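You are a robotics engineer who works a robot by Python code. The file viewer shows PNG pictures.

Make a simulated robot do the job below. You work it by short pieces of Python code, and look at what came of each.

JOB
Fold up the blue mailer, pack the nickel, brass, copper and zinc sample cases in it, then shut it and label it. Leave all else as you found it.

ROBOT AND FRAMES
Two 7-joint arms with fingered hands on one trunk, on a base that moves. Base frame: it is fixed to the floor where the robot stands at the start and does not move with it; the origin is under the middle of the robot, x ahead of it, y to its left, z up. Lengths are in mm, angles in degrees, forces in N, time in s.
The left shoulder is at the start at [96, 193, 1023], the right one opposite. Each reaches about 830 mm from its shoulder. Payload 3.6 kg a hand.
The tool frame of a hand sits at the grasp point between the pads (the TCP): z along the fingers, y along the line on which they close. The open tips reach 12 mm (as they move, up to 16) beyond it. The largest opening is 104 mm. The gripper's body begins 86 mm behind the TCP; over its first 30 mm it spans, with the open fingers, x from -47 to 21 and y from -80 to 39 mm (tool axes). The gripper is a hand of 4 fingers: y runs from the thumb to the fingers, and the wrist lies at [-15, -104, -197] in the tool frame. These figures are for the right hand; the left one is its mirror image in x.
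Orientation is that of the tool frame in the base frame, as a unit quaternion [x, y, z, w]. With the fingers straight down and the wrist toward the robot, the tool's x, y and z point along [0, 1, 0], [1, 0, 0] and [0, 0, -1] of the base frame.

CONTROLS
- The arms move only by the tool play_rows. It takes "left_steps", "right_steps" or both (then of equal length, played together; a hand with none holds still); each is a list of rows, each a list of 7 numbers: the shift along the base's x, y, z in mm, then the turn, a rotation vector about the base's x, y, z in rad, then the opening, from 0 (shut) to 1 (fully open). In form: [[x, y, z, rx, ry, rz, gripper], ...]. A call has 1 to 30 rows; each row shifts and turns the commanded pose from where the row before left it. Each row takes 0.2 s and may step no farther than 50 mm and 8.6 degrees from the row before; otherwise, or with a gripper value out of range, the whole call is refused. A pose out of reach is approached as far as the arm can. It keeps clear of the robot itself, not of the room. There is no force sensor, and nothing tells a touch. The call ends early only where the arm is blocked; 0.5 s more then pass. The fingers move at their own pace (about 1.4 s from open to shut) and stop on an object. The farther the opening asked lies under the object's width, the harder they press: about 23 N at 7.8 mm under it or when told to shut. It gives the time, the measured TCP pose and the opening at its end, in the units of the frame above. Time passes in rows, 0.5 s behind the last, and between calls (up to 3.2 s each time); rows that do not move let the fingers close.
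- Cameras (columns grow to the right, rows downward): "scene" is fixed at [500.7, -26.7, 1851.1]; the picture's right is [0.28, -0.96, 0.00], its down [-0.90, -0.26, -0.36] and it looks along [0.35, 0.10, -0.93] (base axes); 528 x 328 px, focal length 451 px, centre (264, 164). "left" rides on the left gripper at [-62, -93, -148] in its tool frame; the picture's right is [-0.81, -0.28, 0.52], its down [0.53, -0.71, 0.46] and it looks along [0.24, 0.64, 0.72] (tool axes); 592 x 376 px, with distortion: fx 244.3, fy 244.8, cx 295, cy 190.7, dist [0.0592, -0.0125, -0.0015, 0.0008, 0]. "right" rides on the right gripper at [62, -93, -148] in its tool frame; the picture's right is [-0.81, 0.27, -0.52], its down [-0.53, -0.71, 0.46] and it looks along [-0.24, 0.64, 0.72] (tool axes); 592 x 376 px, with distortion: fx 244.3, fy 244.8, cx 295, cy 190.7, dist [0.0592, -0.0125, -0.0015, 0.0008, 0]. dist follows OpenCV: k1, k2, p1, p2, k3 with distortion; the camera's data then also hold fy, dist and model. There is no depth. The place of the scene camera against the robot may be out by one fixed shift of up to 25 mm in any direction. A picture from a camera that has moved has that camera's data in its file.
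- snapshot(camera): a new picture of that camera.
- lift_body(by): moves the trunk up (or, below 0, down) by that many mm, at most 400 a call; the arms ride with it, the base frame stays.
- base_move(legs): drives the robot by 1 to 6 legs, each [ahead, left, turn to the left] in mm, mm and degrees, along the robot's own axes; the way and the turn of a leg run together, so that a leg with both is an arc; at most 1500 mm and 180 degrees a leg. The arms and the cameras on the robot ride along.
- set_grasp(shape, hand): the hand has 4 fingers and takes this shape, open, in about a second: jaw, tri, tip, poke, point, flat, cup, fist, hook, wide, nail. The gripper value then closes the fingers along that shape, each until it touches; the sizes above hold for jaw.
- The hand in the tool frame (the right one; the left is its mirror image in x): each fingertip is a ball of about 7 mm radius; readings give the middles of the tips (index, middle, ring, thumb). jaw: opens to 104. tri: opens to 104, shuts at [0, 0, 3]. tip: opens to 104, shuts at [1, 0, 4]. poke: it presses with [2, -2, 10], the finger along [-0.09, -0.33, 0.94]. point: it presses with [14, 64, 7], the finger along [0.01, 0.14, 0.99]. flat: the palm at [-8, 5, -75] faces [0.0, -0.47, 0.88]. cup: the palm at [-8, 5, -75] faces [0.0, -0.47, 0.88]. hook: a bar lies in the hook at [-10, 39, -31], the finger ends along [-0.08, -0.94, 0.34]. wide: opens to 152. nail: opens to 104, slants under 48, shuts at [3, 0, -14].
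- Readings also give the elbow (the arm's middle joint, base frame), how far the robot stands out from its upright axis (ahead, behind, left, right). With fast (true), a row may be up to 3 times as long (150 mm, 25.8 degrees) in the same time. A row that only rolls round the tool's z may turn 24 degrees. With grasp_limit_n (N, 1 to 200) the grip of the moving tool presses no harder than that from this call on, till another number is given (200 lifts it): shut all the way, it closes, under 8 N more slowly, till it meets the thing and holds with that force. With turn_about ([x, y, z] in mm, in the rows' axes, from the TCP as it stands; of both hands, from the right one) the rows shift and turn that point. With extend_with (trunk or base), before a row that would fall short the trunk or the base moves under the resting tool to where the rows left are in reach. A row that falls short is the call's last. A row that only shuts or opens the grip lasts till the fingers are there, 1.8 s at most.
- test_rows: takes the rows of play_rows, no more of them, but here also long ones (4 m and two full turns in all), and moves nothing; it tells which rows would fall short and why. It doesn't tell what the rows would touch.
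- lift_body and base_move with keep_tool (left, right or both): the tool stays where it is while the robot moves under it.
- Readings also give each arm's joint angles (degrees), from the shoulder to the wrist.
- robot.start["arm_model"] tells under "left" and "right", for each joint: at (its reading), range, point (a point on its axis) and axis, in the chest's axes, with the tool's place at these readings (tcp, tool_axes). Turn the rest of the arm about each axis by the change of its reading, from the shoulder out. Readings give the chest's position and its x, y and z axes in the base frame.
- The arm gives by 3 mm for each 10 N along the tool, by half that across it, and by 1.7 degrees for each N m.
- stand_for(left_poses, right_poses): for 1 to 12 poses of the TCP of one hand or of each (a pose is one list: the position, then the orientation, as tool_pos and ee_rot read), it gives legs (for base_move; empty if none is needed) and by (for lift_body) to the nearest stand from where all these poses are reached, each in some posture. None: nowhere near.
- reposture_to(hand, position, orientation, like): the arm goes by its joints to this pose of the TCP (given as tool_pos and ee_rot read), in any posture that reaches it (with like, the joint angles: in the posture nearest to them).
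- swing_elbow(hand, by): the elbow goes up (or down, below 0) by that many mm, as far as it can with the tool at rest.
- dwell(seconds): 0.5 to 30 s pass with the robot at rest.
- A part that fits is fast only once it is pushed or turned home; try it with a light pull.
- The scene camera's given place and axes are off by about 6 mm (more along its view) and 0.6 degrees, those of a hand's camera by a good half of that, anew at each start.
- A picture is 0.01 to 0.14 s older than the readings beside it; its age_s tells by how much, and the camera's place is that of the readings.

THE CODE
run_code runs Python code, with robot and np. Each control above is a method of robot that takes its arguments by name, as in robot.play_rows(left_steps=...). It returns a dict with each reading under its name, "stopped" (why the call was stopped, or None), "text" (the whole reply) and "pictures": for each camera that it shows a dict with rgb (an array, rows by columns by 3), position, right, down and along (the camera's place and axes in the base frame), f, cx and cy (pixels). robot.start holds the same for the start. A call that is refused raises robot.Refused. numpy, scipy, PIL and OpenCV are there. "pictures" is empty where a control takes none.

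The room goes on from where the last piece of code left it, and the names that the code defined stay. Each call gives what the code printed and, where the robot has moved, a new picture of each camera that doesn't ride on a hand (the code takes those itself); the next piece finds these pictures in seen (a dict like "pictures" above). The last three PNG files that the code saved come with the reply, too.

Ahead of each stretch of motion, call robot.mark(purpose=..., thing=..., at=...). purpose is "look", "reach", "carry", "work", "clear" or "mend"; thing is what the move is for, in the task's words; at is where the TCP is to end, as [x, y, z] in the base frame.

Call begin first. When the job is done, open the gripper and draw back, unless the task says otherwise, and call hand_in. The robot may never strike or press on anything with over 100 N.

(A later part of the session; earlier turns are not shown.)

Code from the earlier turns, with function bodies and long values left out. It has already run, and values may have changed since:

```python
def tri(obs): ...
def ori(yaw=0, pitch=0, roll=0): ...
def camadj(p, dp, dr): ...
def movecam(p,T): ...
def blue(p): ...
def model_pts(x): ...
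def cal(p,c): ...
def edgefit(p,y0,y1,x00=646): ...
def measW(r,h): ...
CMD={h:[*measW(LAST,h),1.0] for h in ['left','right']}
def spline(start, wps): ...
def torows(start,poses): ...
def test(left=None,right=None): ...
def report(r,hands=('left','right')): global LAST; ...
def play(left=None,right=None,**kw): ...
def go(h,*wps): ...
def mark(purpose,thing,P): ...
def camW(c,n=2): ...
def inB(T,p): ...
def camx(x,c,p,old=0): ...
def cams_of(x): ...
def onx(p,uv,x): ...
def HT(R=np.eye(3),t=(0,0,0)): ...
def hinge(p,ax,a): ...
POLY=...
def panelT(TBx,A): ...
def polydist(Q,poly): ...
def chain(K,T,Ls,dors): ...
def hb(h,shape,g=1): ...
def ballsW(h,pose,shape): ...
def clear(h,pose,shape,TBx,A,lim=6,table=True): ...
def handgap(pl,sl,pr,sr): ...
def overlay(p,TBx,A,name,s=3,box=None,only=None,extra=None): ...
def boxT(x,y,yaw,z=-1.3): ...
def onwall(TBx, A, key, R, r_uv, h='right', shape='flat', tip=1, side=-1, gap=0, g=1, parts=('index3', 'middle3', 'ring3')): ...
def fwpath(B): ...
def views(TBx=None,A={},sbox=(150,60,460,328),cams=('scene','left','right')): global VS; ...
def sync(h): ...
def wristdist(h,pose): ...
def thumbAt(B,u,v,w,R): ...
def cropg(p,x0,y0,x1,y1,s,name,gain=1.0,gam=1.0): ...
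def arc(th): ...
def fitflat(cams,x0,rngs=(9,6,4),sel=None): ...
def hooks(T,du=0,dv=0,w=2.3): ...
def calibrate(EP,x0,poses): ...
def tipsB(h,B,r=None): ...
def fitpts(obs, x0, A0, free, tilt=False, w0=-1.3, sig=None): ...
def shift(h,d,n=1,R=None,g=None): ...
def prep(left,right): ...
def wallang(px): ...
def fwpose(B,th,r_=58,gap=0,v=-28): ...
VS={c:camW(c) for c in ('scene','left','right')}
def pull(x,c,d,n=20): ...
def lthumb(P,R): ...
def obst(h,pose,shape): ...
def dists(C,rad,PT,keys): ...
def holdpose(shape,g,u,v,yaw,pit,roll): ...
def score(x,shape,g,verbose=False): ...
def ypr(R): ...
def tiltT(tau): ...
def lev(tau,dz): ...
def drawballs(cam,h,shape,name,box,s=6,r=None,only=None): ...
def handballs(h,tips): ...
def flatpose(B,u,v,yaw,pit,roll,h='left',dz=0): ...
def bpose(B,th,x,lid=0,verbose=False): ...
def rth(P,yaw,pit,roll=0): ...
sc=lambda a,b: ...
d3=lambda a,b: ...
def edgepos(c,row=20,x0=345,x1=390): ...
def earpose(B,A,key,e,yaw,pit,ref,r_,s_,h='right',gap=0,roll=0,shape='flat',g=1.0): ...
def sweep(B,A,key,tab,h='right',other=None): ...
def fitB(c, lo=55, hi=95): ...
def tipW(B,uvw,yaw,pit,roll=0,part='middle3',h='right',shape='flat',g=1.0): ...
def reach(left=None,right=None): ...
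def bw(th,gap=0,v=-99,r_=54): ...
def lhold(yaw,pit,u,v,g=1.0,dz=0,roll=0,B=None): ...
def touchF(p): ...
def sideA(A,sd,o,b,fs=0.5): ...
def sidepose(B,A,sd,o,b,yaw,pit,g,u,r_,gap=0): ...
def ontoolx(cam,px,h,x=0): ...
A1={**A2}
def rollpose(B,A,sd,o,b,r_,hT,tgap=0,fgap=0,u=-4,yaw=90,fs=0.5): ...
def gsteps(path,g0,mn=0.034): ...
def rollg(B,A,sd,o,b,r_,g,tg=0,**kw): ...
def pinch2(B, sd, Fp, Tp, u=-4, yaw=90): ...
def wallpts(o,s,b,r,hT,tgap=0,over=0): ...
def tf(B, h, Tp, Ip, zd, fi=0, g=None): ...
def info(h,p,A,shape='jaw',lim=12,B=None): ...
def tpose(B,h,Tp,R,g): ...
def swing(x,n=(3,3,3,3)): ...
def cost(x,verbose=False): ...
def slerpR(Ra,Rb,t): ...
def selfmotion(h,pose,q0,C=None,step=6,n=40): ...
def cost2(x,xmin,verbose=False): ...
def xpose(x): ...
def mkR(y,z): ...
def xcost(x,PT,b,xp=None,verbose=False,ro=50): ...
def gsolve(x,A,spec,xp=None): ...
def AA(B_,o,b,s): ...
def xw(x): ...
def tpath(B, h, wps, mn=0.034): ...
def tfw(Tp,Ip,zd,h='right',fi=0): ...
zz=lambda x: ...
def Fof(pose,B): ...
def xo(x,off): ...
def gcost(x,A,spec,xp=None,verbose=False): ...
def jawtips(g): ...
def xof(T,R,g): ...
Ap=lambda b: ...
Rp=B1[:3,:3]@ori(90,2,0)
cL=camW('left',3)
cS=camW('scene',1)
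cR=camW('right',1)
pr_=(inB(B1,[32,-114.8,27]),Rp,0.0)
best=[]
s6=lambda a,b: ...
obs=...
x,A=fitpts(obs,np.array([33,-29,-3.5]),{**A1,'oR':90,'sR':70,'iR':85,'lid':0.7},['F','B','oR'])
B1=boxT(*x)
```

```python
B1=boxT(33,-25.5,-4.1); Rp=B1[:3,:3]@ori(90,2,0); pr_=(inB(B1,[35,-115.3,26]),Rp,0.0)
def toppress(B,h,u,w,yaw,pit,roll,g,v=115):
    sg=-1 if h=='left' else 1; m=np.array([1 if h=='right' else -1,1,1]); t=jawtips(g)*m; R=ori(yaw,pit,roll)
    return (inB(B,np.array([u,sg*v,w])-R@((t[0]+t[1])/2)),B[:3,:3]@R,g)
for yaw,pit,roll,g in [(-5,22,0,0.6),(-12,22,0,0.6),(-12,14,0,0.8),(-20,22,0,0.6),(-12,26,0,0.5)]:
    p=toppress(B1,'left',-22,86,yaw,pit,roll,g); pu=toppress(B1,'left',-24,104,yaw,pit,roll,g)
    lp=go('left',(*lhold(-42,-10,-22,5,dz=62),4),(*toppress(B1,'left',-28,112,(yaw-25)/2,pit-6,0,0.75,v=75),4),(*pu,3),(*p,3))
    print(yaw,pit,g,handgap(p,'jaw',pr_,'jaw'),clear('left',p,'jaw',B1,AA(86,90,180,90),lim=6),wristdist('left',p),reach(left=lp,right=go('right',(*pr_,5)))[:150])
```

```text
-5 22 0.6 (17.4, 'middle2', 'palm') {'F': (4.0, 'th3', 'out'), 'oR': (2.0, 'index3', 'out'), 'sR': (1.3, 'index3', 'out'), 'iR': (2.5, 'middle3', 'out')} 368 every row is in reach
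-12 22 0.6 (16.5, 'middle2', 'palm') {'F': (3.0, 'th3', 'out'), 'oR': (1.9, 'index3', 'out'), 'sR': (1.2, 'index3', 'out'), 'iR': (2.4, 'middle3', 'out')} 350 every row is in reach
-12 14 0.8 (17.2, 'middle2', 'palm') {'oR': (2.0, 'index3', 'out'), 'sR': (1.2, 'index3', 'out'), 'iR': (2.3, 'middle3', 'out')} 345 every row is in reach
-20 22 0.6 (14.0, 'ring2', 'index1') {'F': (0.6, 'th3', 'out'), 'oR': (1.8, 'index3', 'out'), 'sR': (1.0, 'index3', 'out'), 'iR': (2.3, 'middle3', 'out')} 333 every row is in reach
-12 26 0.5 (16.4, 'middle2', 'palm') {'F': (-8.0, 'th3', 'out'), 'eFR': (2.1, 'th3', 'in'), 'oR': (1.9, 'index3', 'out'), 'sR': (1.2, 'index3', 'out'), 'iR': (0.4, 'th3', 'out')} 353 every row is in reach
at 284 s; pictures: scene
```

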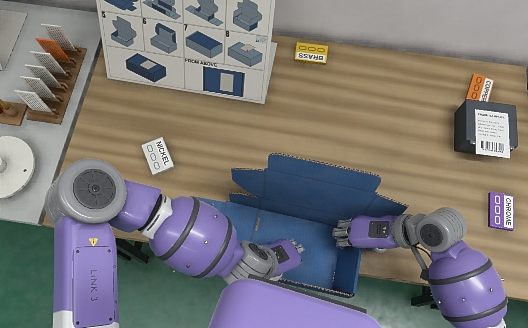

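```python
tp=lambda u,w,v=118.5:toppress(B1,'left',u,w,-12,20,0,0.66,v)
rp=go('right',(inB(B1,[34,-114,29]),Rp,0.14,3),(*pr_,3),shift('right',pr_[0]-CMD['right'][0]+[0,0,-3],8,Rp,0.0))
lp=[tuple(CMD['left'])]*5+go('left',(*lhold(-44,-12,-20,8,dz=45),3),(*toppress(B1,'left',-26,110,-24,10,0,0.8,v=65),4),(*tp(-23,101),3),(*tp(-22,88),2),(*tp(-22,76),3))
for k,p in enumerate(lp[5:]):
    c=clear('left',p,'jaw',B1,AA(86,90,180,65),lim=3); hg=handgap(p,'jaw',pr_,'jaw')[0]
    if c or hg<20: print(k,c,hg)
t=reach(left=lp,right=rp); print(t)
```

```text
8 {} 17.8
9 {} 17.0
10 {} 16.4
11 {'sR': (0.2, 'middle3', 'out'), 'iR': (0.8, 'middle3', 'out')} 16.8
12 {'oR': (1.2, 'index3', 'out'), 'sR': (-3.5, 'middle3', 'out'), 'iR': (-4.2, 'middle3', 'out')} 17.4
13 {'oR': (-0.8, 'index3', 'out'), 'sR': (-4.8, 'middle3', 'in'), 'iR': (-5.8, 'middle3', 'out')} 17.6
14 {'eFR': (2.3, 'middle3', 'in'), 'oR': (-0.9, 'index3', 'out'), 'sR': (-4.6, 'middle3', 'out'), 'iR': (-5.8, 'middle3', 'out')} 17.9
every row is in reach
at 284 s; pictures: scene
```

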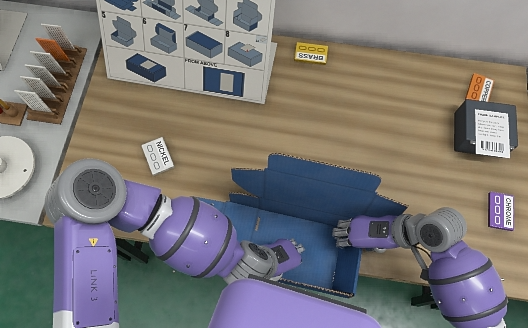

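```python
mark('work','tabs of the right inner wall (pinch, then press the top)',lp[-1][0])
r=play(left=lp[:15],right=rp); print('R',tipsB('right',B1).round(1),'L',tipsB('left',B1).round(1))
views()
```

```text
t 287.3 stopped: None chest [325.2, -60.3, 1195.5]
left W [ -39.24 -131.27   91.82] err [-1.87  2.14  2.47] [0.15 0.22 0.2 ] w 65.5 q [103.0, -7.7, -112.1, 122.6, 17.0, -108.1, 114.1] 
   tips [[-5.9, 39.6, 3.8], [11.0, 40.6, 3.8], [27.1, 42.4, -0.3], [-0.7, -36.4, 3.3]]
right W [  59.02 -142.7    25.52] err [-0.65  0.31  3.82] [ 0.6  -0.36  0.26] w 17.9 q [49.0, 44.8, -27.0, 103.8, -97.2, 78.6, 123.6] 
   tips [[4.6, 14.1, 2.4], [-10.8, 14.7, 2.5], [-28.2, 16.5, -0.7], [0.7, -4.3, -1.0]]
R [[  29.7 -100.9   25. ]
 [  45.1 -100.2   25.1]
 [  62.4  -98.5   28.4]
 [  33.6 -119.4   27.6]] L [[ -28.  -124.3  102.9]
 [ -23.6 -108.   103.3]
 [ -20.   -92.3  107.8]
 [ -97.1 -104.5   77.7]]
at 287 s; pictures: scene, a.png, b.png, c.png
```

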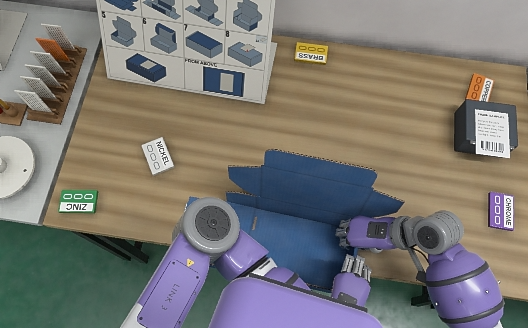

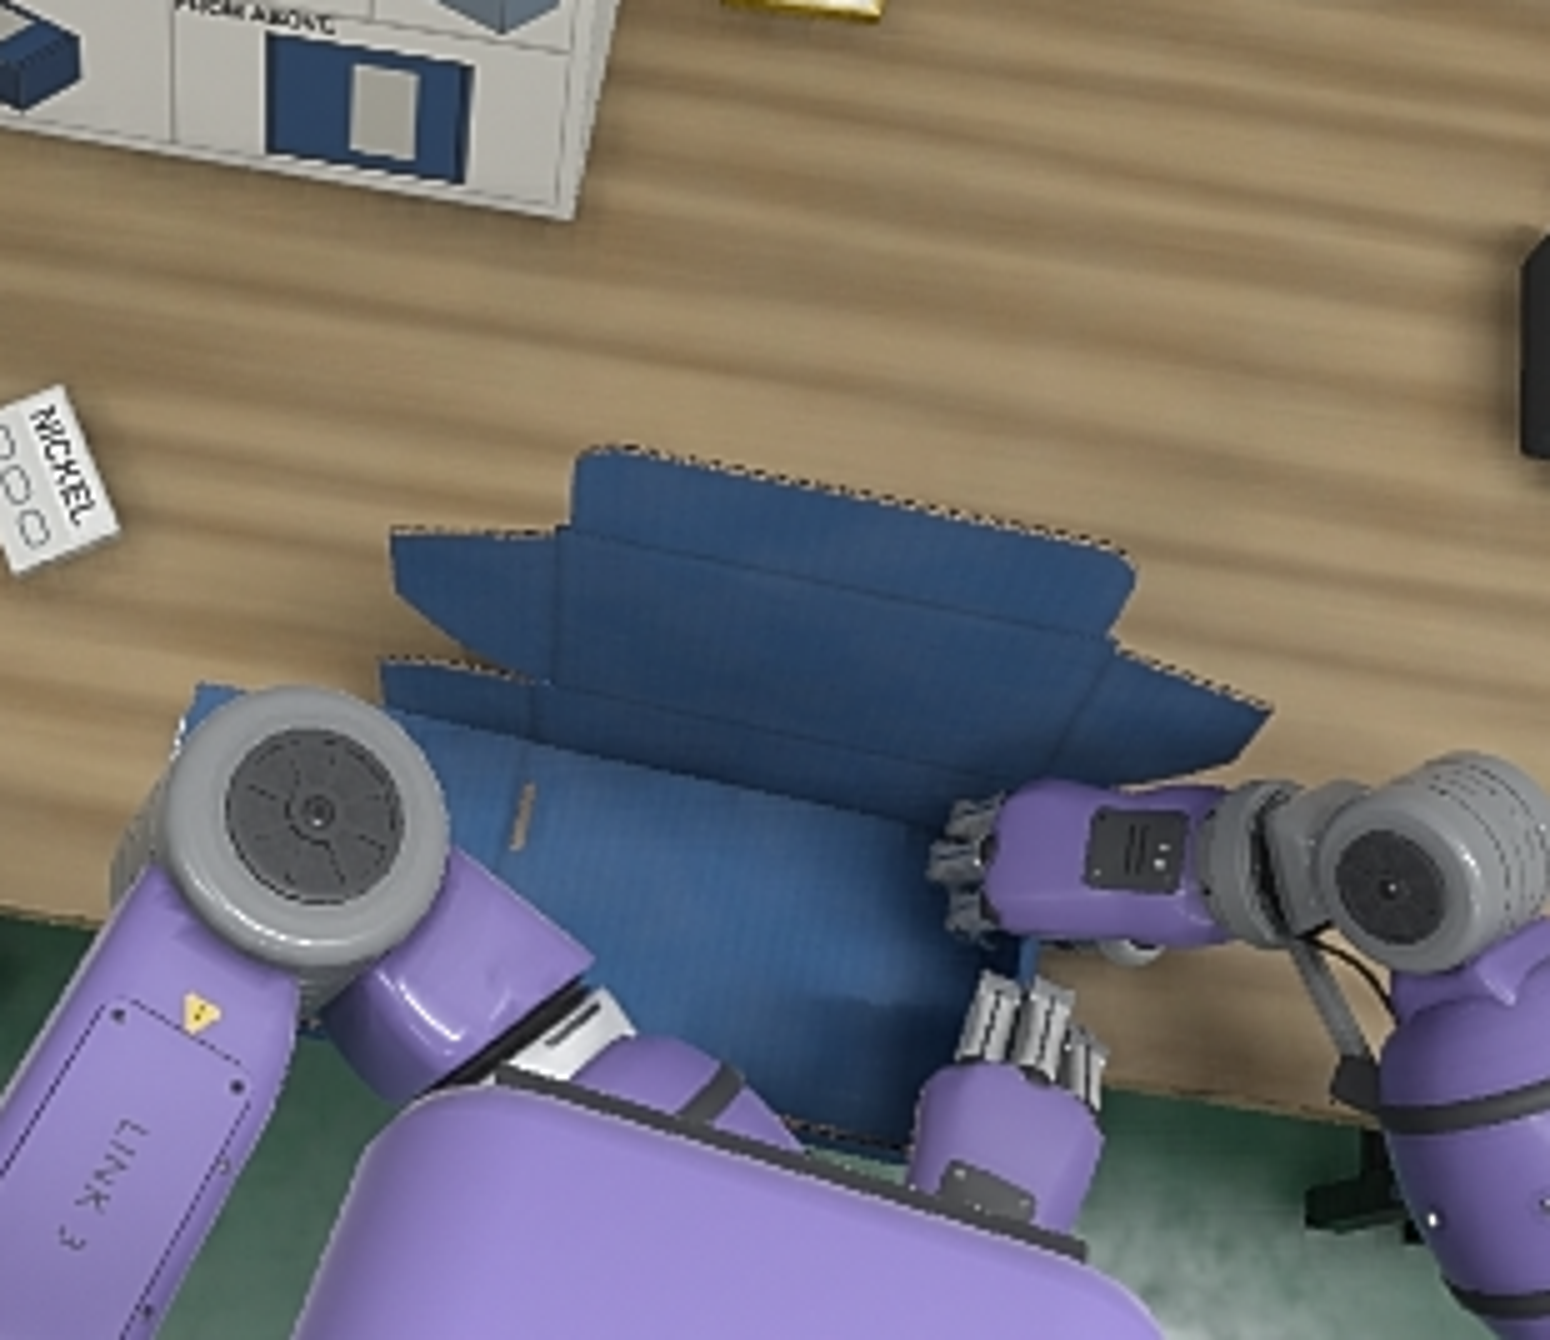

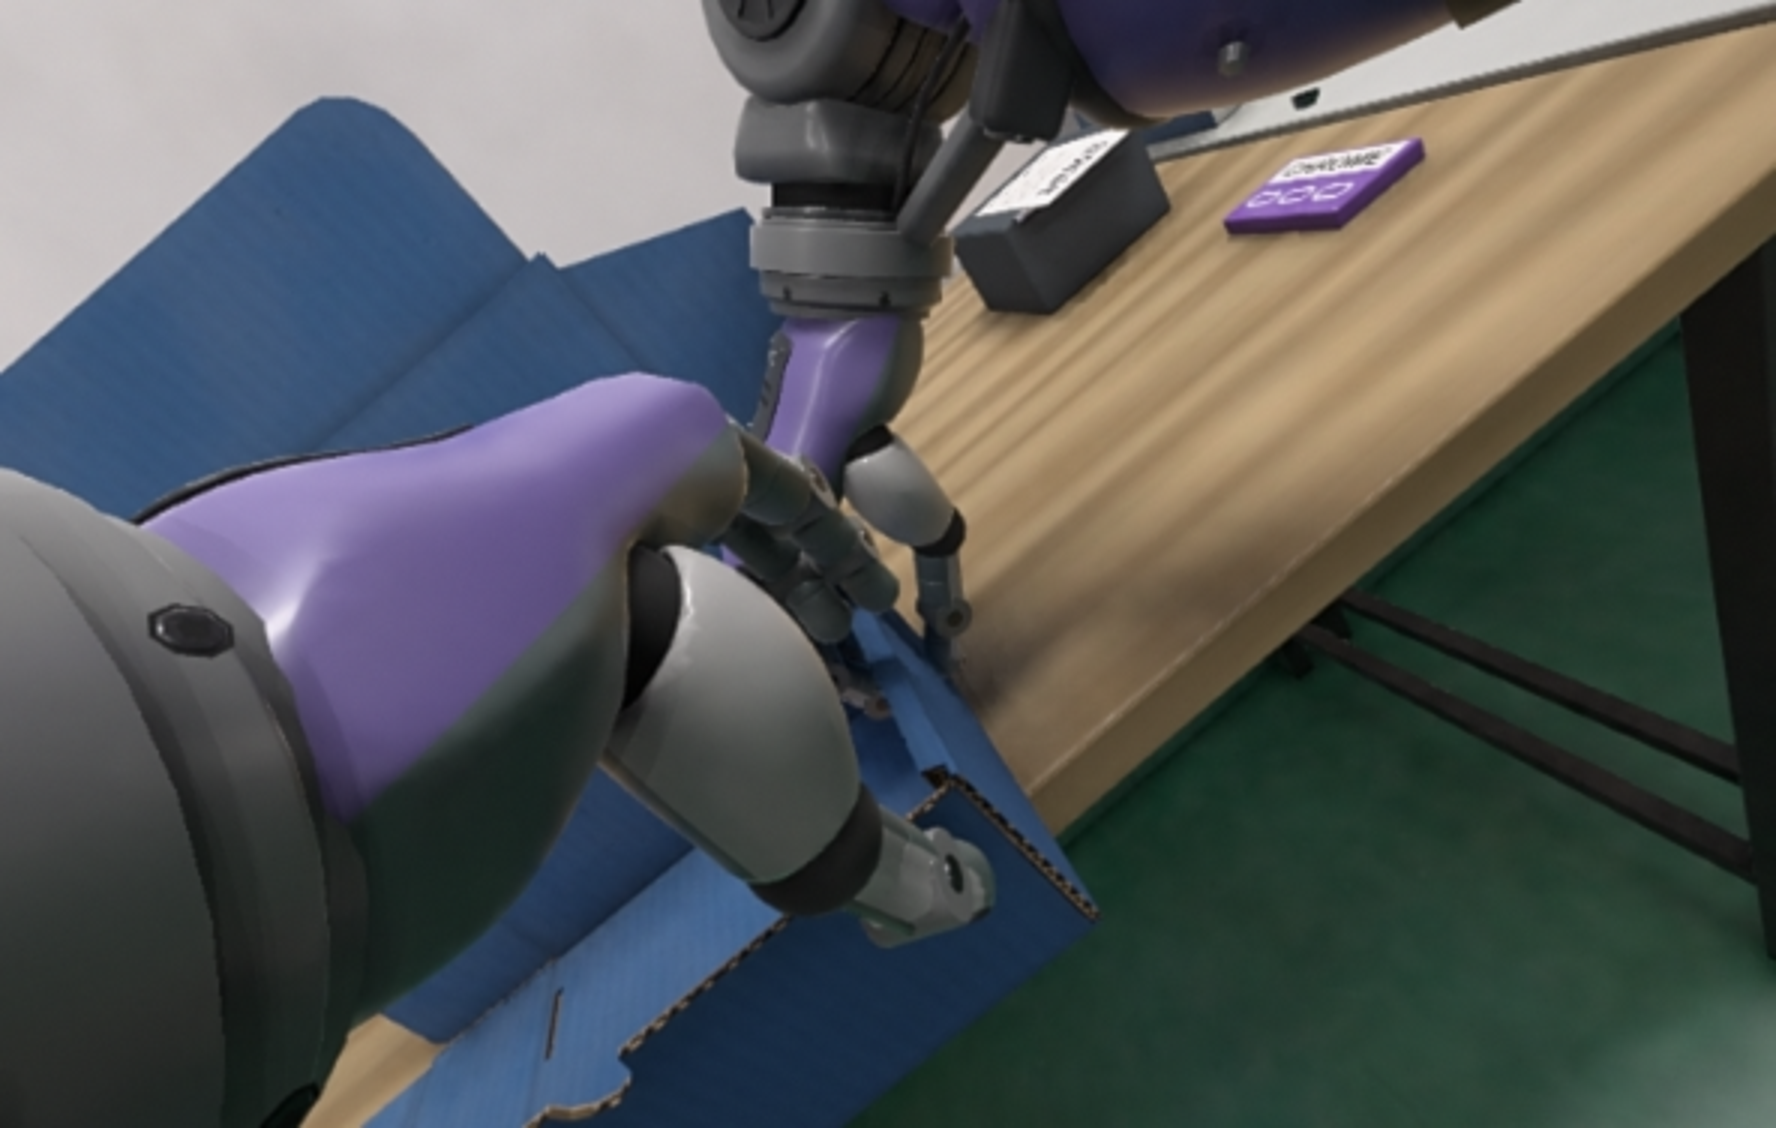

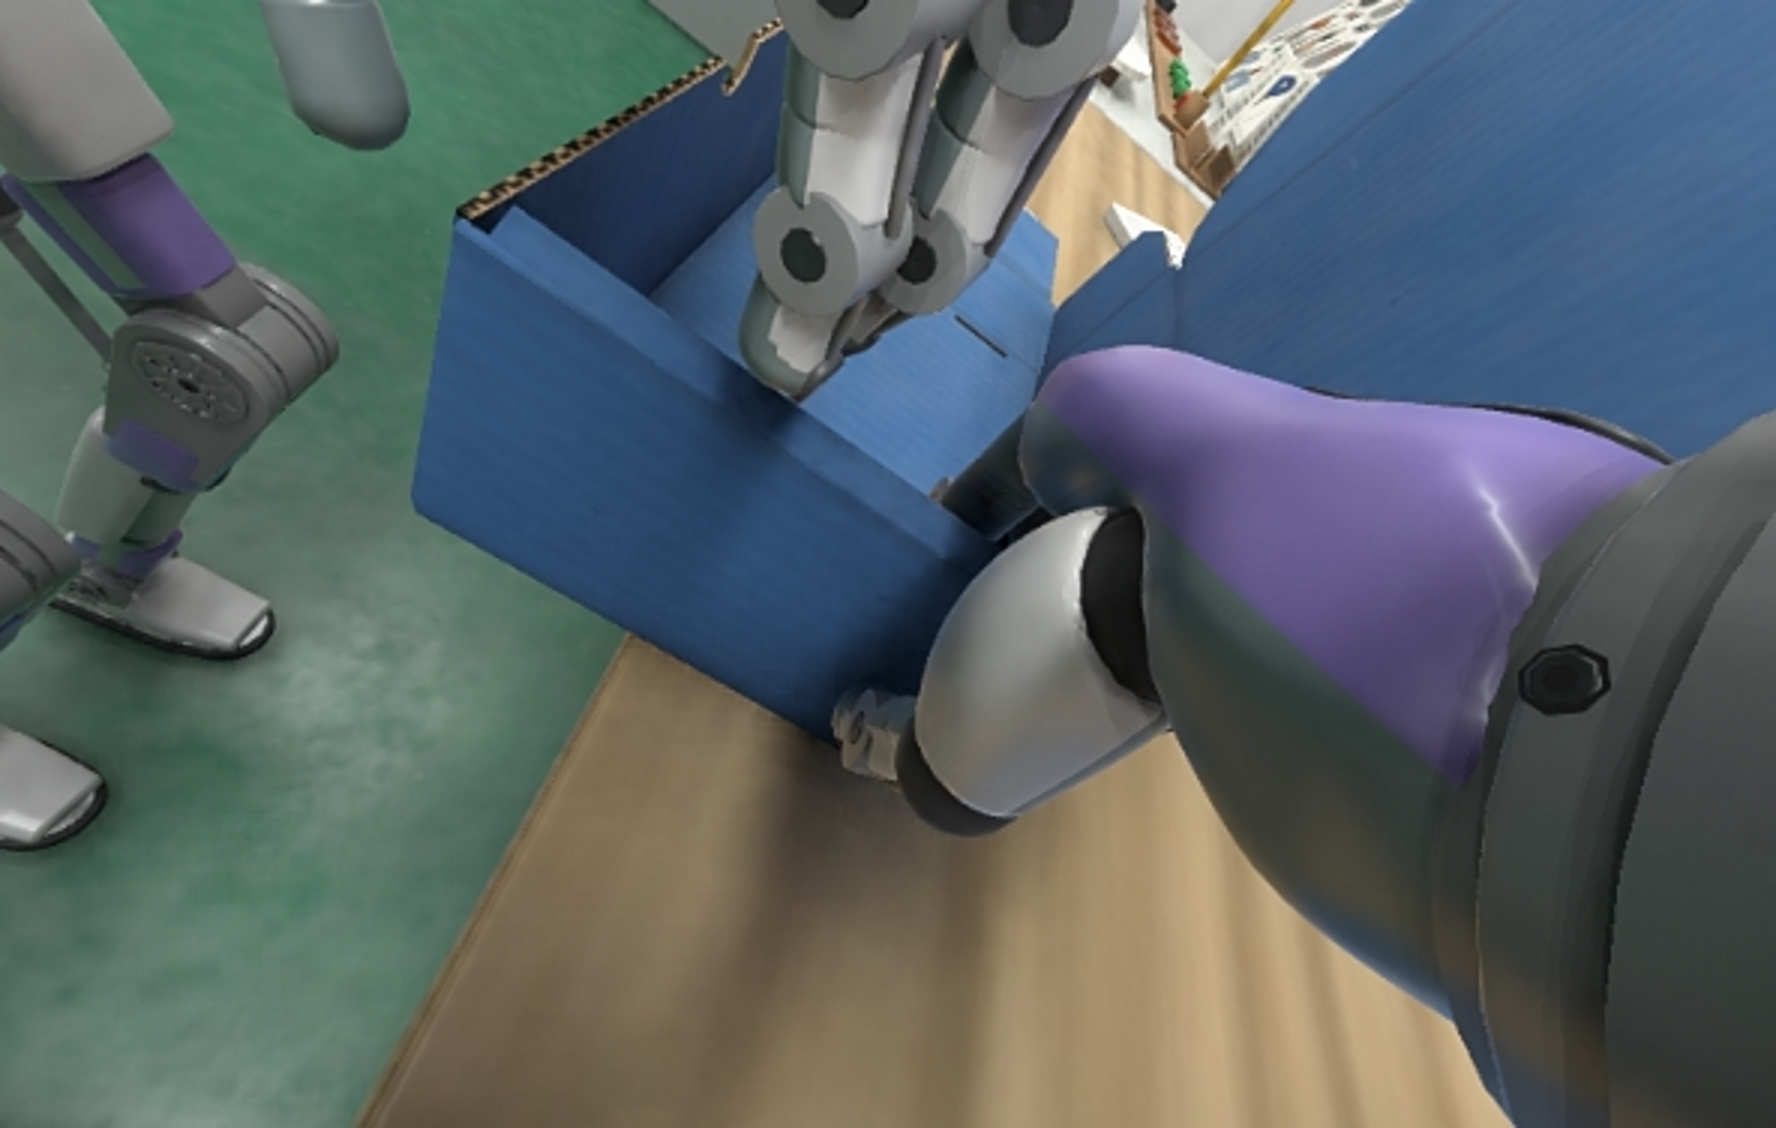

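```python
S_,L_,R_=VS['scene'],VS['left'],VS['right']
obs=[(S_,'base',(57,111,1.5),sc(529,785)),(S_,'base',(25,111,1.5),sc(517,850)),(S_,'lid',(305.5,108.5,0),sc(560,527)),(S_,'lid',(305.5,-108.5,0),sc(1114,638)),(S_,'lid',(274.5,176,0),sc(391,530)),(S_,'lid',(274.5,-176,0),sc(1272,709)),(S_,'B',(136.5,188.3,0),sc(381,661)),
 (R_,'oR',(-78.5,-119,-1.5),d3(413,503)),(R_,'oR',(-78.5,-196.5,-1.5),d3(455,226)),(R_,'F',(-154.7,-116.5,0),d3(464,212)),(R_,'F',(-154.7,-11,0),d3(722,61)),(L_,'F',(-154.7,-116.5,0),d3(948,780)),(L_,'oR',(-78.5,-119,0),d3(1096,916)),(L_,'F',(-154.7,-11,0),d3(622,1052))]
x,A=fitpts(obs,np.array([35,-20,-3.5]),{**A1,'oR':90,'sR':60,'iR':120,'lid':0.7},['F','B','oR'])
B1=boxT(*x); A1.update(F=A['F'],B=A['B']); print('R',tipsB('right',B1).round(1),'L',tipsB('left',B1).round(1))
print(inB(np.linalg.inv(B1),tri([(R_,d3(514,205)),(L_,d3(922,770))])[0]).round(1))
overlay(L_,B1,{**A,'sR':60,'iR':120},'a.png',s=8,box=(250,170,380,320),only=('oR','sR','F'))
```

```text
pose [34.45, -18.8, -3.37] {'F': 88.4, 'B': 83.9, 'oR': 90.3} res [0.2, -1.2, -0.4, -1.1, -2.0, -0.2, 0.0, 0.5, -1.5, -0.6, -0.5, -0.2, -1.3, -1.1, -1.3, 1.6, 0.2, 0.3, -0.4, 0.9, 1.0, -1.4, 0.4, 0.6, 1.3, 0.9, -1.3, -0.4]
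R [[  27.3 -108.    25. ]
 [  42.7 -107.5   25.1]
 [  60.1 -106.    28.4]
 [  31.1 -126.6   27.6]] L [[ -30.6 -130.7  102.9]
 [ -26.  -114.5  103.3]
 [ -22.2  -98.8  107.8]
 [ -99.5 -110.1   77.7]]
[ -74.7 -112.6   81.3]
at 287 s; pictures: a.png
```

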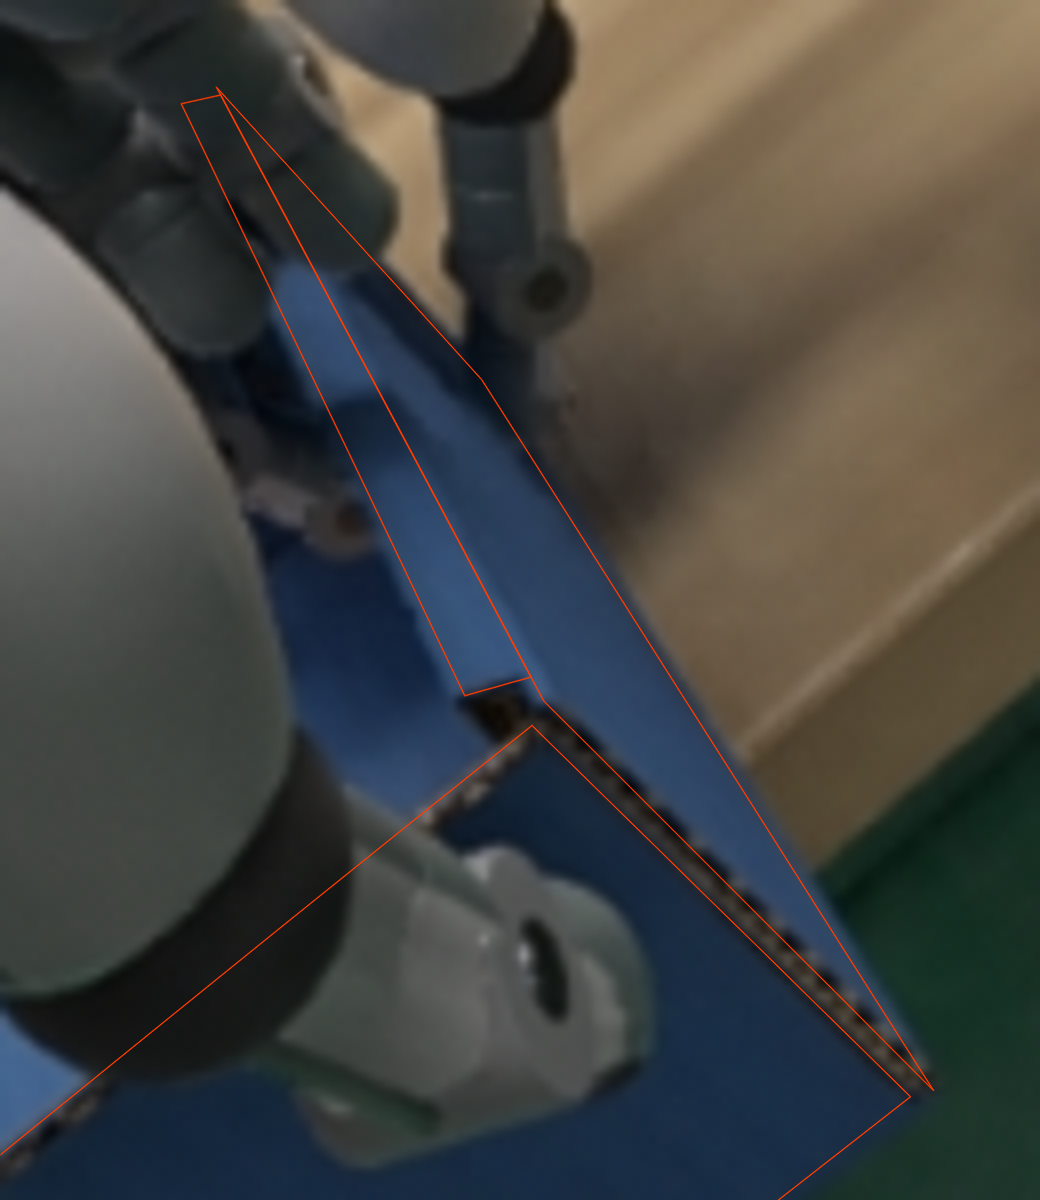

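```python
lp=go('left',shift('left',[2,2.5,-13],2),shift('left',[2.5,2.5,-27],4))
mark('work','top of the right side wall',lp[-1][0])
r=play(left=lp); report(r,('right',)); print('R',tipsB('right',B1).round(1),'L',tipsB('left',B1).round(1))
cL=camW('left',2); cR=camW('right',2); cS=camW('scene',1); print('B',fitB(cS,55,99))
cropg(cL,250,170,380,320,8,'a.png',gain=1.7,gam=0.7); cropg(cR,130,40,380,260,5,'b.png',gain=1.4,gam=0.8)
```

```text
t 289.0 stopped: None chest [323.6, -59.5, 1193.7]
left W [ -38.03 -130.53   74.82] err [-3.16  0.38 12.47] [-0.37 -1.78  0.26] w 71.4 q [92.7, -4.4, -110.9, 120.5, 4.5, -108.7, 105.4] 
   tips [[-5.8, 40.9, 3.5], [10.8, 43.2, 2.7], [27.1, 42.4, -0.3], [0.3, -42.4, 3.5]]
t 289.0 stopped: None chest [323.6, -59.5, 1193.7]
right W [  58.85 -142.47   25.32] err [-0.82  0.53  3.62] [ 0.48 -0.46 -0.09] w 16.7 q [49.1, 44.7, -27.0, 103.7, -97.3, 78.5, 123.7] 
   tips [[5.5, 13.8, 2.5], [-10.8, 14.7, 2.5], [-26.5, 15.9, -1.1], [0.2, -5.1, -0.5]]
R [[  26.3 -108.1   24.7]
 [  42.6 -107.4   24.8]
 [  58.3 -106.6   28.6]
 [  31.3 -127.1   26.9]] L [[ -28.7 -130.    88.1]
 [ -23.3 -114.2   89.7]
 [ -21.6  -97.8   92.2]
 [-102.9 -107.2   57.1]]
B 83.75
at 290 s; pictures: scene, a.png, b.png
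```

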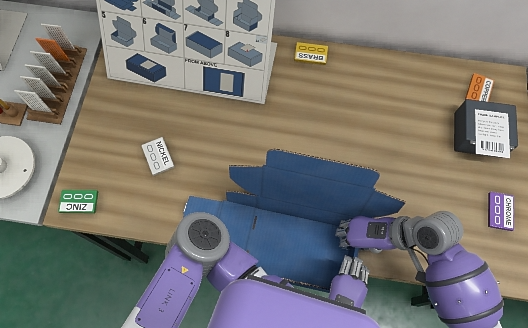

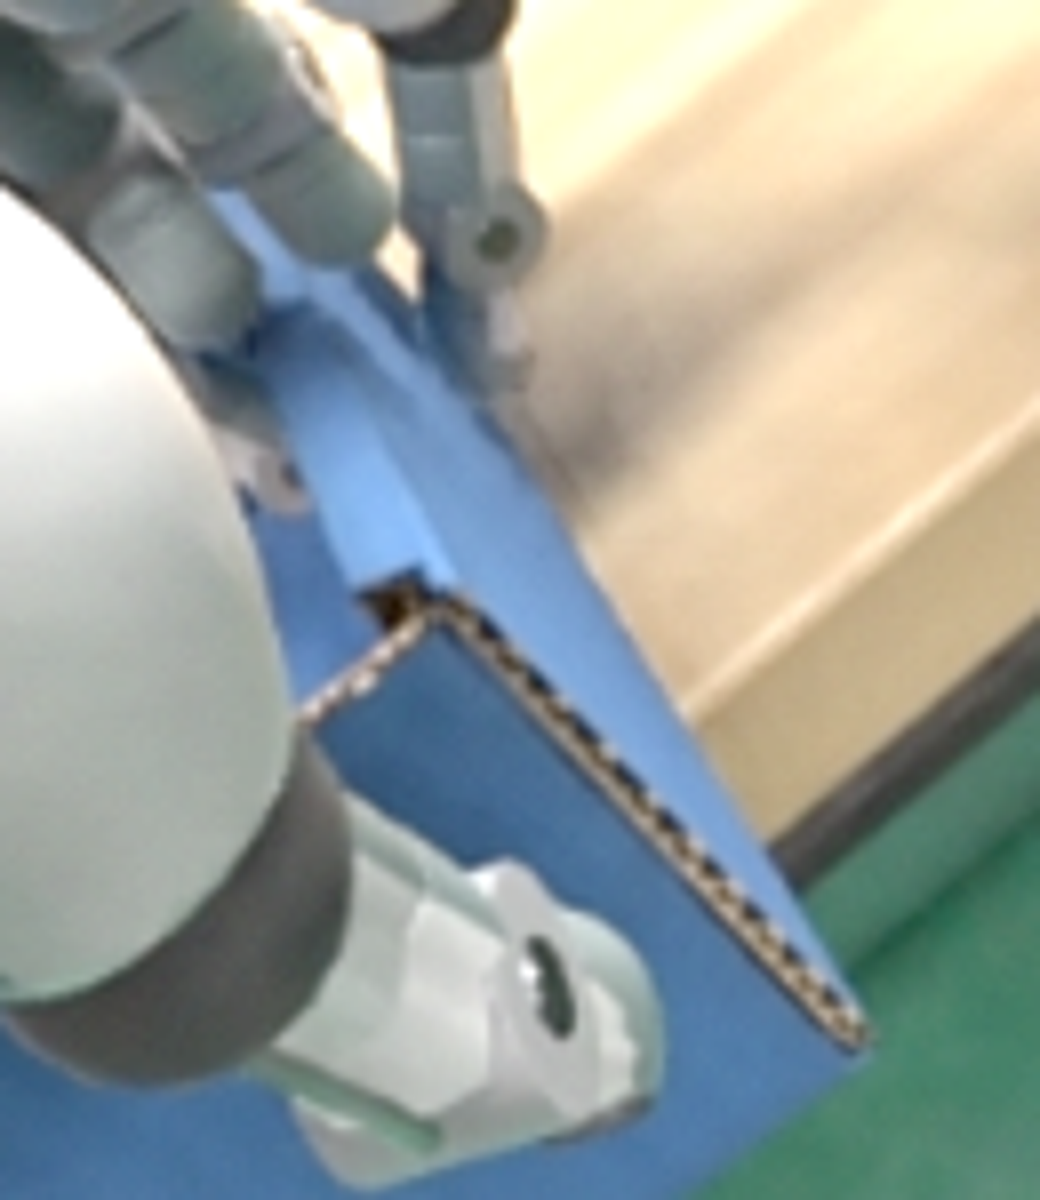

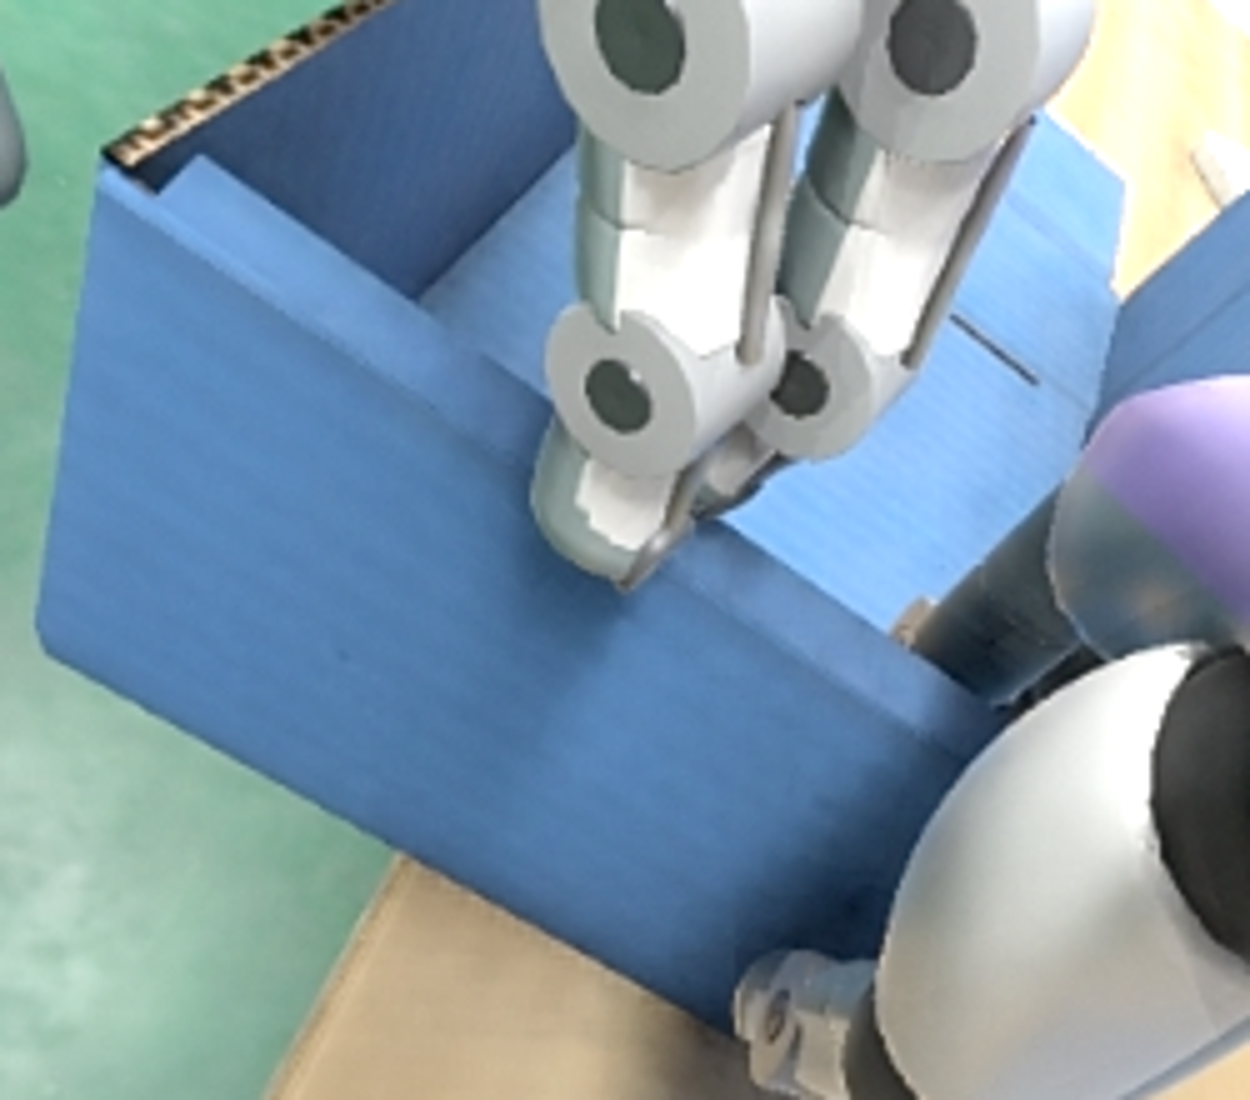

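```python
rp=go('right',shift('right',[0,2,-3],2),shift('right',[0,3,-1],2,g=0.07),shift('right',[0,3.5,2],2,g=0.14),shift('right',[0,4,5],3,g=0.34))
mark('work','tabs of the right inner wall',rp[-1][0])
r=play(right=rp); report(r,('left',)); print('R',tipsB('right',B1).round(1),'L',tipsB('left',B1).round(1))
cL=camW('left',2); cR=camW('right',2); cS=camW('scene',1); print('B',fitB(cS,55,99))
cropg(cL,250,170,380,320,8,'a.png',gain=1.7,gam=0.7); cropg(cR,130,40,380,260,5,'b.png',gain=1.4,gam=0.8); cropg(cS,300,200,400,300,10,'c.png',gain=1.5,gam=0.8)
```

```text
t 292.6 stopped: None chest [325.5, -61.0, 1193.4]
right W [  58.51 -139.09   26.32] err [-1.16 -0.09 -0.38] [ 0.28 -0.1   0.15] w 36.6 q [49.4, 44.5, -27.4, 104.1, -97.7, 78.8, 124.5] 
   tips [[5.6, 24.3, 3.8], [-10.9, 25.1, 3.3], [-27.4, 25.3, -0.2], [0.2, -24.8, 3.1]]
t 292.6 stopped: None chest [325.5, -61.0, 1193.4]
left W [ -35.95 -130.11   73.72] err [-1.08  0.8  11.37] [-0.29 -1.7   0.36] w 70.9 q [92.8, -4.4, -110.9, 120.5, 4.4, -108.8, 105.4] 
   tips [[-5.8, 40.9, 3.5], [10.6, 41.7, 3.5], [27.1, 42.4, -0.3], [0.3, -42.4, 3.5]]
R [[  25.7  -94.2   24.8]
 [  42.2  -93.6   25.3]
 [  58.7  -93.7   28.9]
 [  30.6 -143.3   23.5]] L [[ -26.6 -129.4   86.9]
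 [ -22.4 -113.5   87.2]
 [ -19.6  -97.3   91.1]
 [-100.9 -106.7   56.1]]
B 84.0
at 293 s; pictures: scene, a.png, b.png, c.png
```

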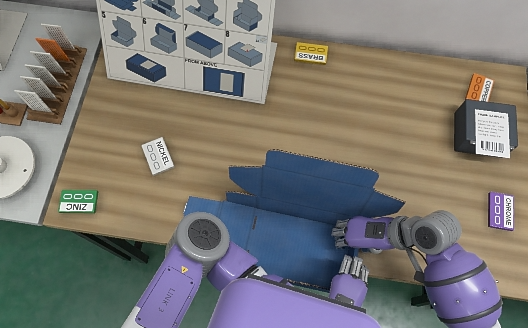

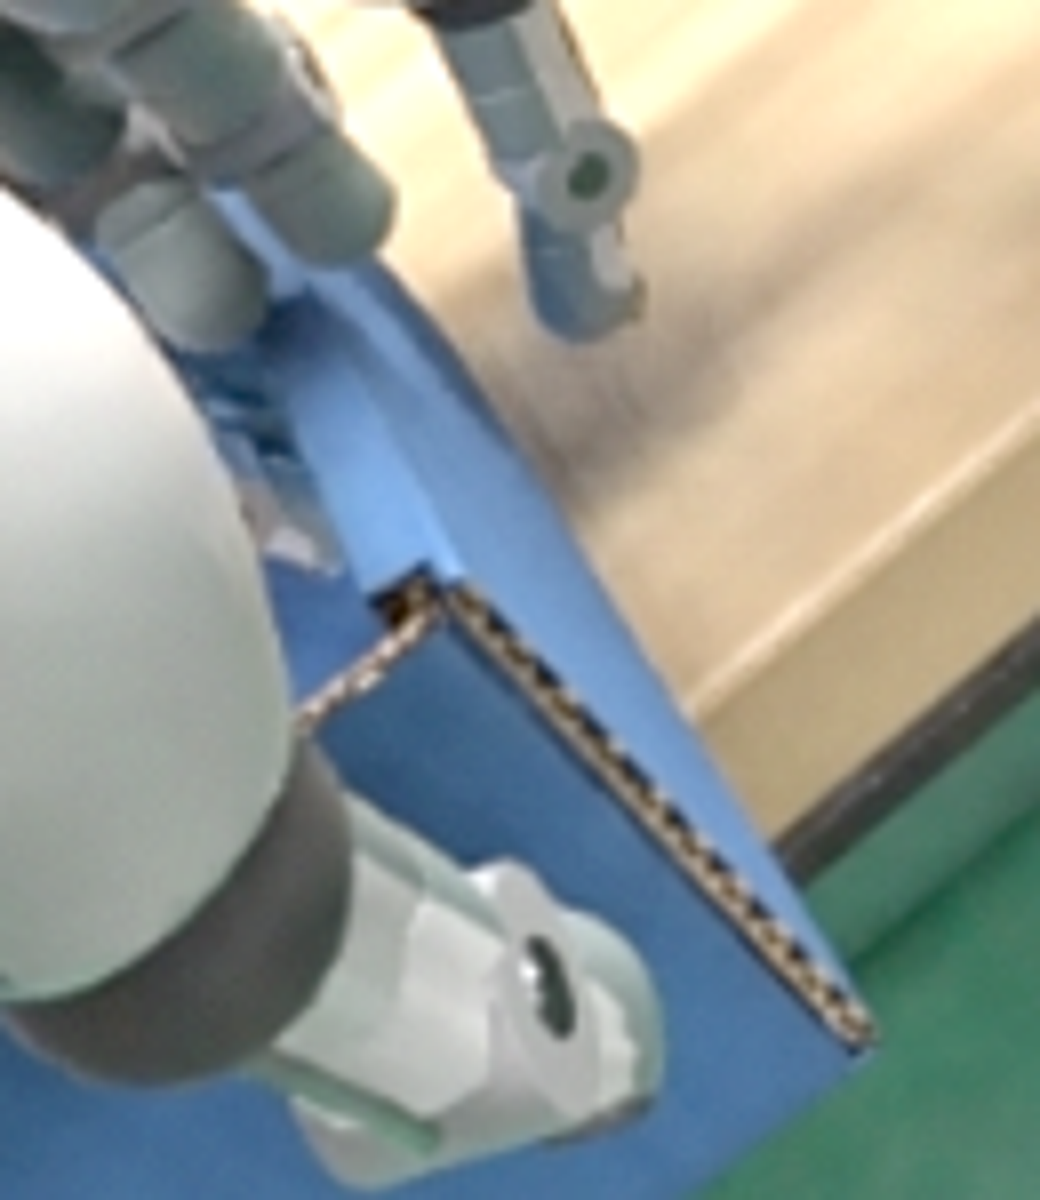

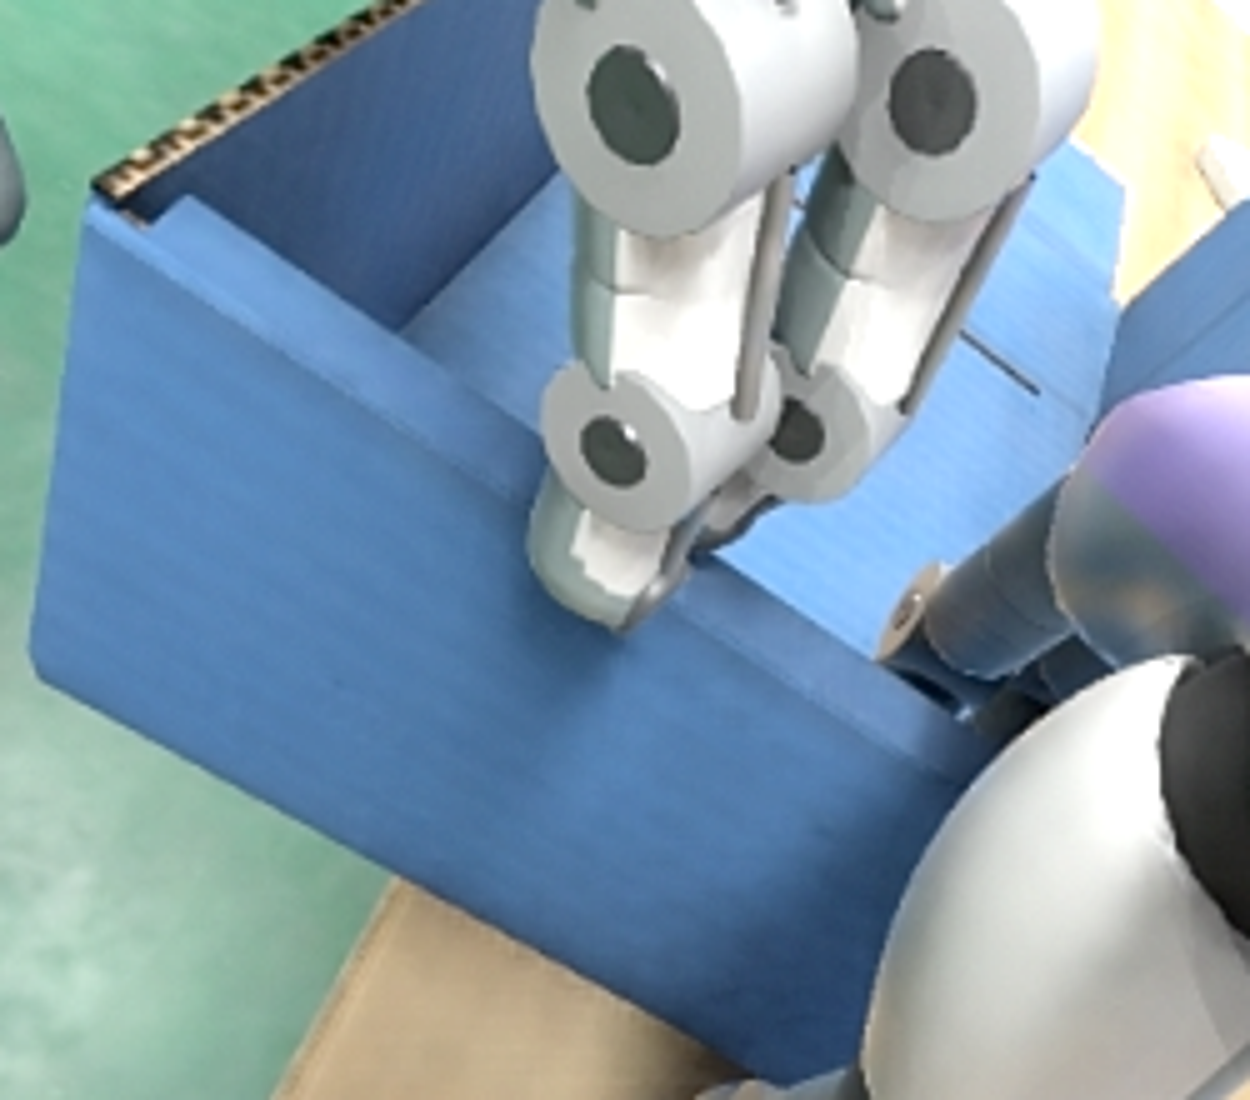

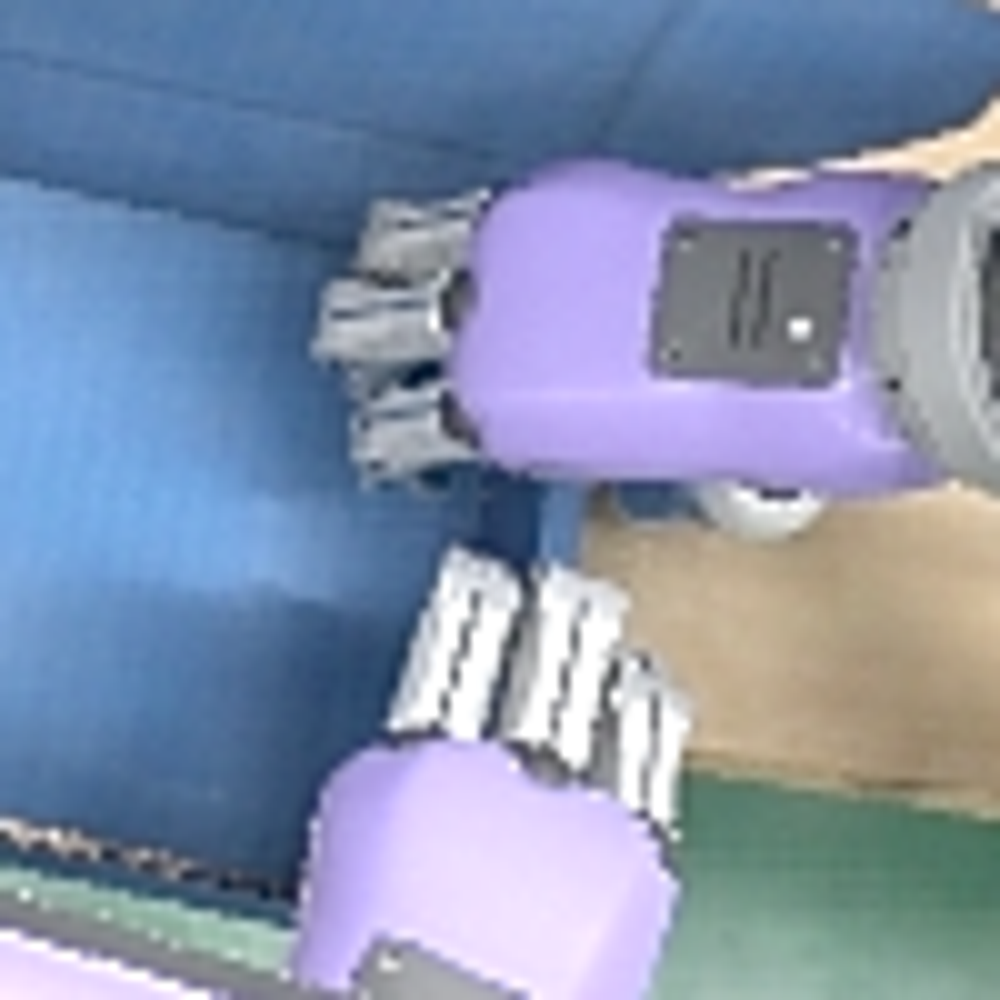

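```python
A1=dict(F=86,B=84,lid=0.7,eFR=90,eBR=90,oR=90,sR=88,iR=92)
def hballs(h,g,shape='jaw'):
    o,nm=hb(h,shape,g); nm=nm.astype(str)
    return o[:,:3],o[:,3]-np.where(nm=='thball',3,np.where(np.isin(nm,['th1','th2']),1.5,np.where(nm=='th3',1.0,0))),nm
def panpose(B,A,key,loc,R,g,h='left',part='index3',gap=0,shape='jaw'):
    # fingertip 'part' at the flat-blank point loc on the outside of panel key, then backed off till no ball is inside it
    T=panelT(B,A)[key]; o,rad,nm=hballs(h,g,shape); Rw=B[:3,:3]@R
    P=inB(T,[loc[0],loc[1],-8.5])-Rw@o[nm==part][-1]
    Q=(o@Rw.T+P-T[:3,3])@T[:3,:3]; d=polydist(Q[:,:2],POLY[key]); ok=(d<rad)&(Q[:,2]<22)
    need=np.where(ok,np.sqrt(np.maximum(rad**2-d**2,0))+1.5+Q[:,2],-1e3); j=np.argmax(need)
    return (P-T[:3,2]*(need[j]+gap),Rw,g),(nm[j],round(abs(Q[j,0])),round(abs(Q[j,1])))
def rhold(u,v,yaw,pit,g,dz=0,h='right',B=None):
    return tipW(B1 if B is None else B,(u,v,8.5+dz),yaw,pit,0,'middle3',h,'jaw',g)
RH=rhold(5,-25,85,-8,0.34,-8); print('hold',info('right',rhold(5,-25,85,-8,0.34),A1,lim=15))
def eartab(key,tab,A,part):
    su=1 if key[1]=='B' else -1; out=[]
    for e,yaw,pit,roll,g,r_,s_,gap,n in tab:
        Ae={**A,key:e}; p,i=panpose(B1,Ae,key,(su*(77.5+r_),116.5+s_),ori(yaw,pit,roll),g,part=part,gap=gap); out.append((*p,n))
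        print(e,i,info('left',p,Ae,lim=10).replace("'",''),handgap(p,'jaw',RH,'jaw')[0])
    return out
tF=[(0,-48,12,0,.66,48,36,8,0),(35,-50,10,0,.66,48,42,0,3),(80,-52,6,0,.66,48,48,0,3),(125,-50,2,0,.66,48,52,0,3),(165,-45,0,0,.66,48,54,0,3)]
wF=eartab('eFL',tF,A1,'index3')
tB=[(0,-88,48,0,.05,42,48,8,0),(35,-88,42,0,.05,42,52,0,3),(80,-85,34,0,.05,42,55,0,3),(125,-72,28,0,.05,42,60,0,3),(165,-60,26,0,.05,42,62,0,3)]
wB=eartab('eBL',tB,{**A1,'eFL':94},'index3')
```

```text
hold P[ 24. -66.  15.] g0.34 wr[  28. -143.  224.] wd371 {'base': (0.0, 'middle3', 'in'), 'iR': (13.8, 'th1', 'out'), 'table': (3.3, 'middle3')} {}
0 (np.str_('ring3'), 139, 172) P[-104.  176.   39.] g0.66 wr[-182.  297.  210.] wd230 {eFL: (5.8, ring2, out)} {} 167.8
35 (np.str_('middle2'), 140, 173) P[-52. 186.  44.] g0.66 wr[-121.  305.  219.] wd265 {eFL: (-0.0, middle2, out)} {} 157.1
80 (np.str_('index2'), 143, 167) P[-12. 159.  49.] g0.66 wr[-70. 269. 234.] wd287 {eFL: (0.0, index2, out)} {} 121.1
125 (np.str_('index2'), 142, 175) P[-11. 115.  52.] g0.66 wr[-66. 213. 246.] wd280 {eFL: (-0.0, index2, out)} {} 78.2
165 (np.str_('index3'), 126, 170) P[-43.  85.  52.] g0.66 wr[-101.  173.  249.] wd251 {eFL: (-0.0, index3, out)} {} 59.8
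0 (np.str_('index2'), 144, 169) P[153. 149.  34.] g0.05 wr[174. 364.  88.] wd585 {eBL: (7.1, index2, out)} {} 163.6
35 (np.str_('index2'), 137, 169) P[112. 153.  39.] g0.05 wr[132. 361. 116.] wd536 {eBL: (0.0, index2, out)} {} 150.3
80 (np.str_('index2'), 137, 173) P[ 79. 129.  44.] g0.05 wr[ 88. 325. 149.] wd474 {eBL: (0.0, index2, out)} {} 116.9
125 (np.str_('ring2'), 142, 149) P[62. 94. 46.] g0.05 wr[ 30. 277. 171.] wd404 {eBL: (-0.0, ring2, out)} {} 79.2
165 (np.str_('ring2'), 142, 162) P[70. 57. 45.] g0.05 wr[  2. 225. 177.] wd373 {eFL: (1.5, th1, out), eBL: (0.0, ring2, out)} {} 45.5
at 293 s; pictures: none, as the robot has not moved
```

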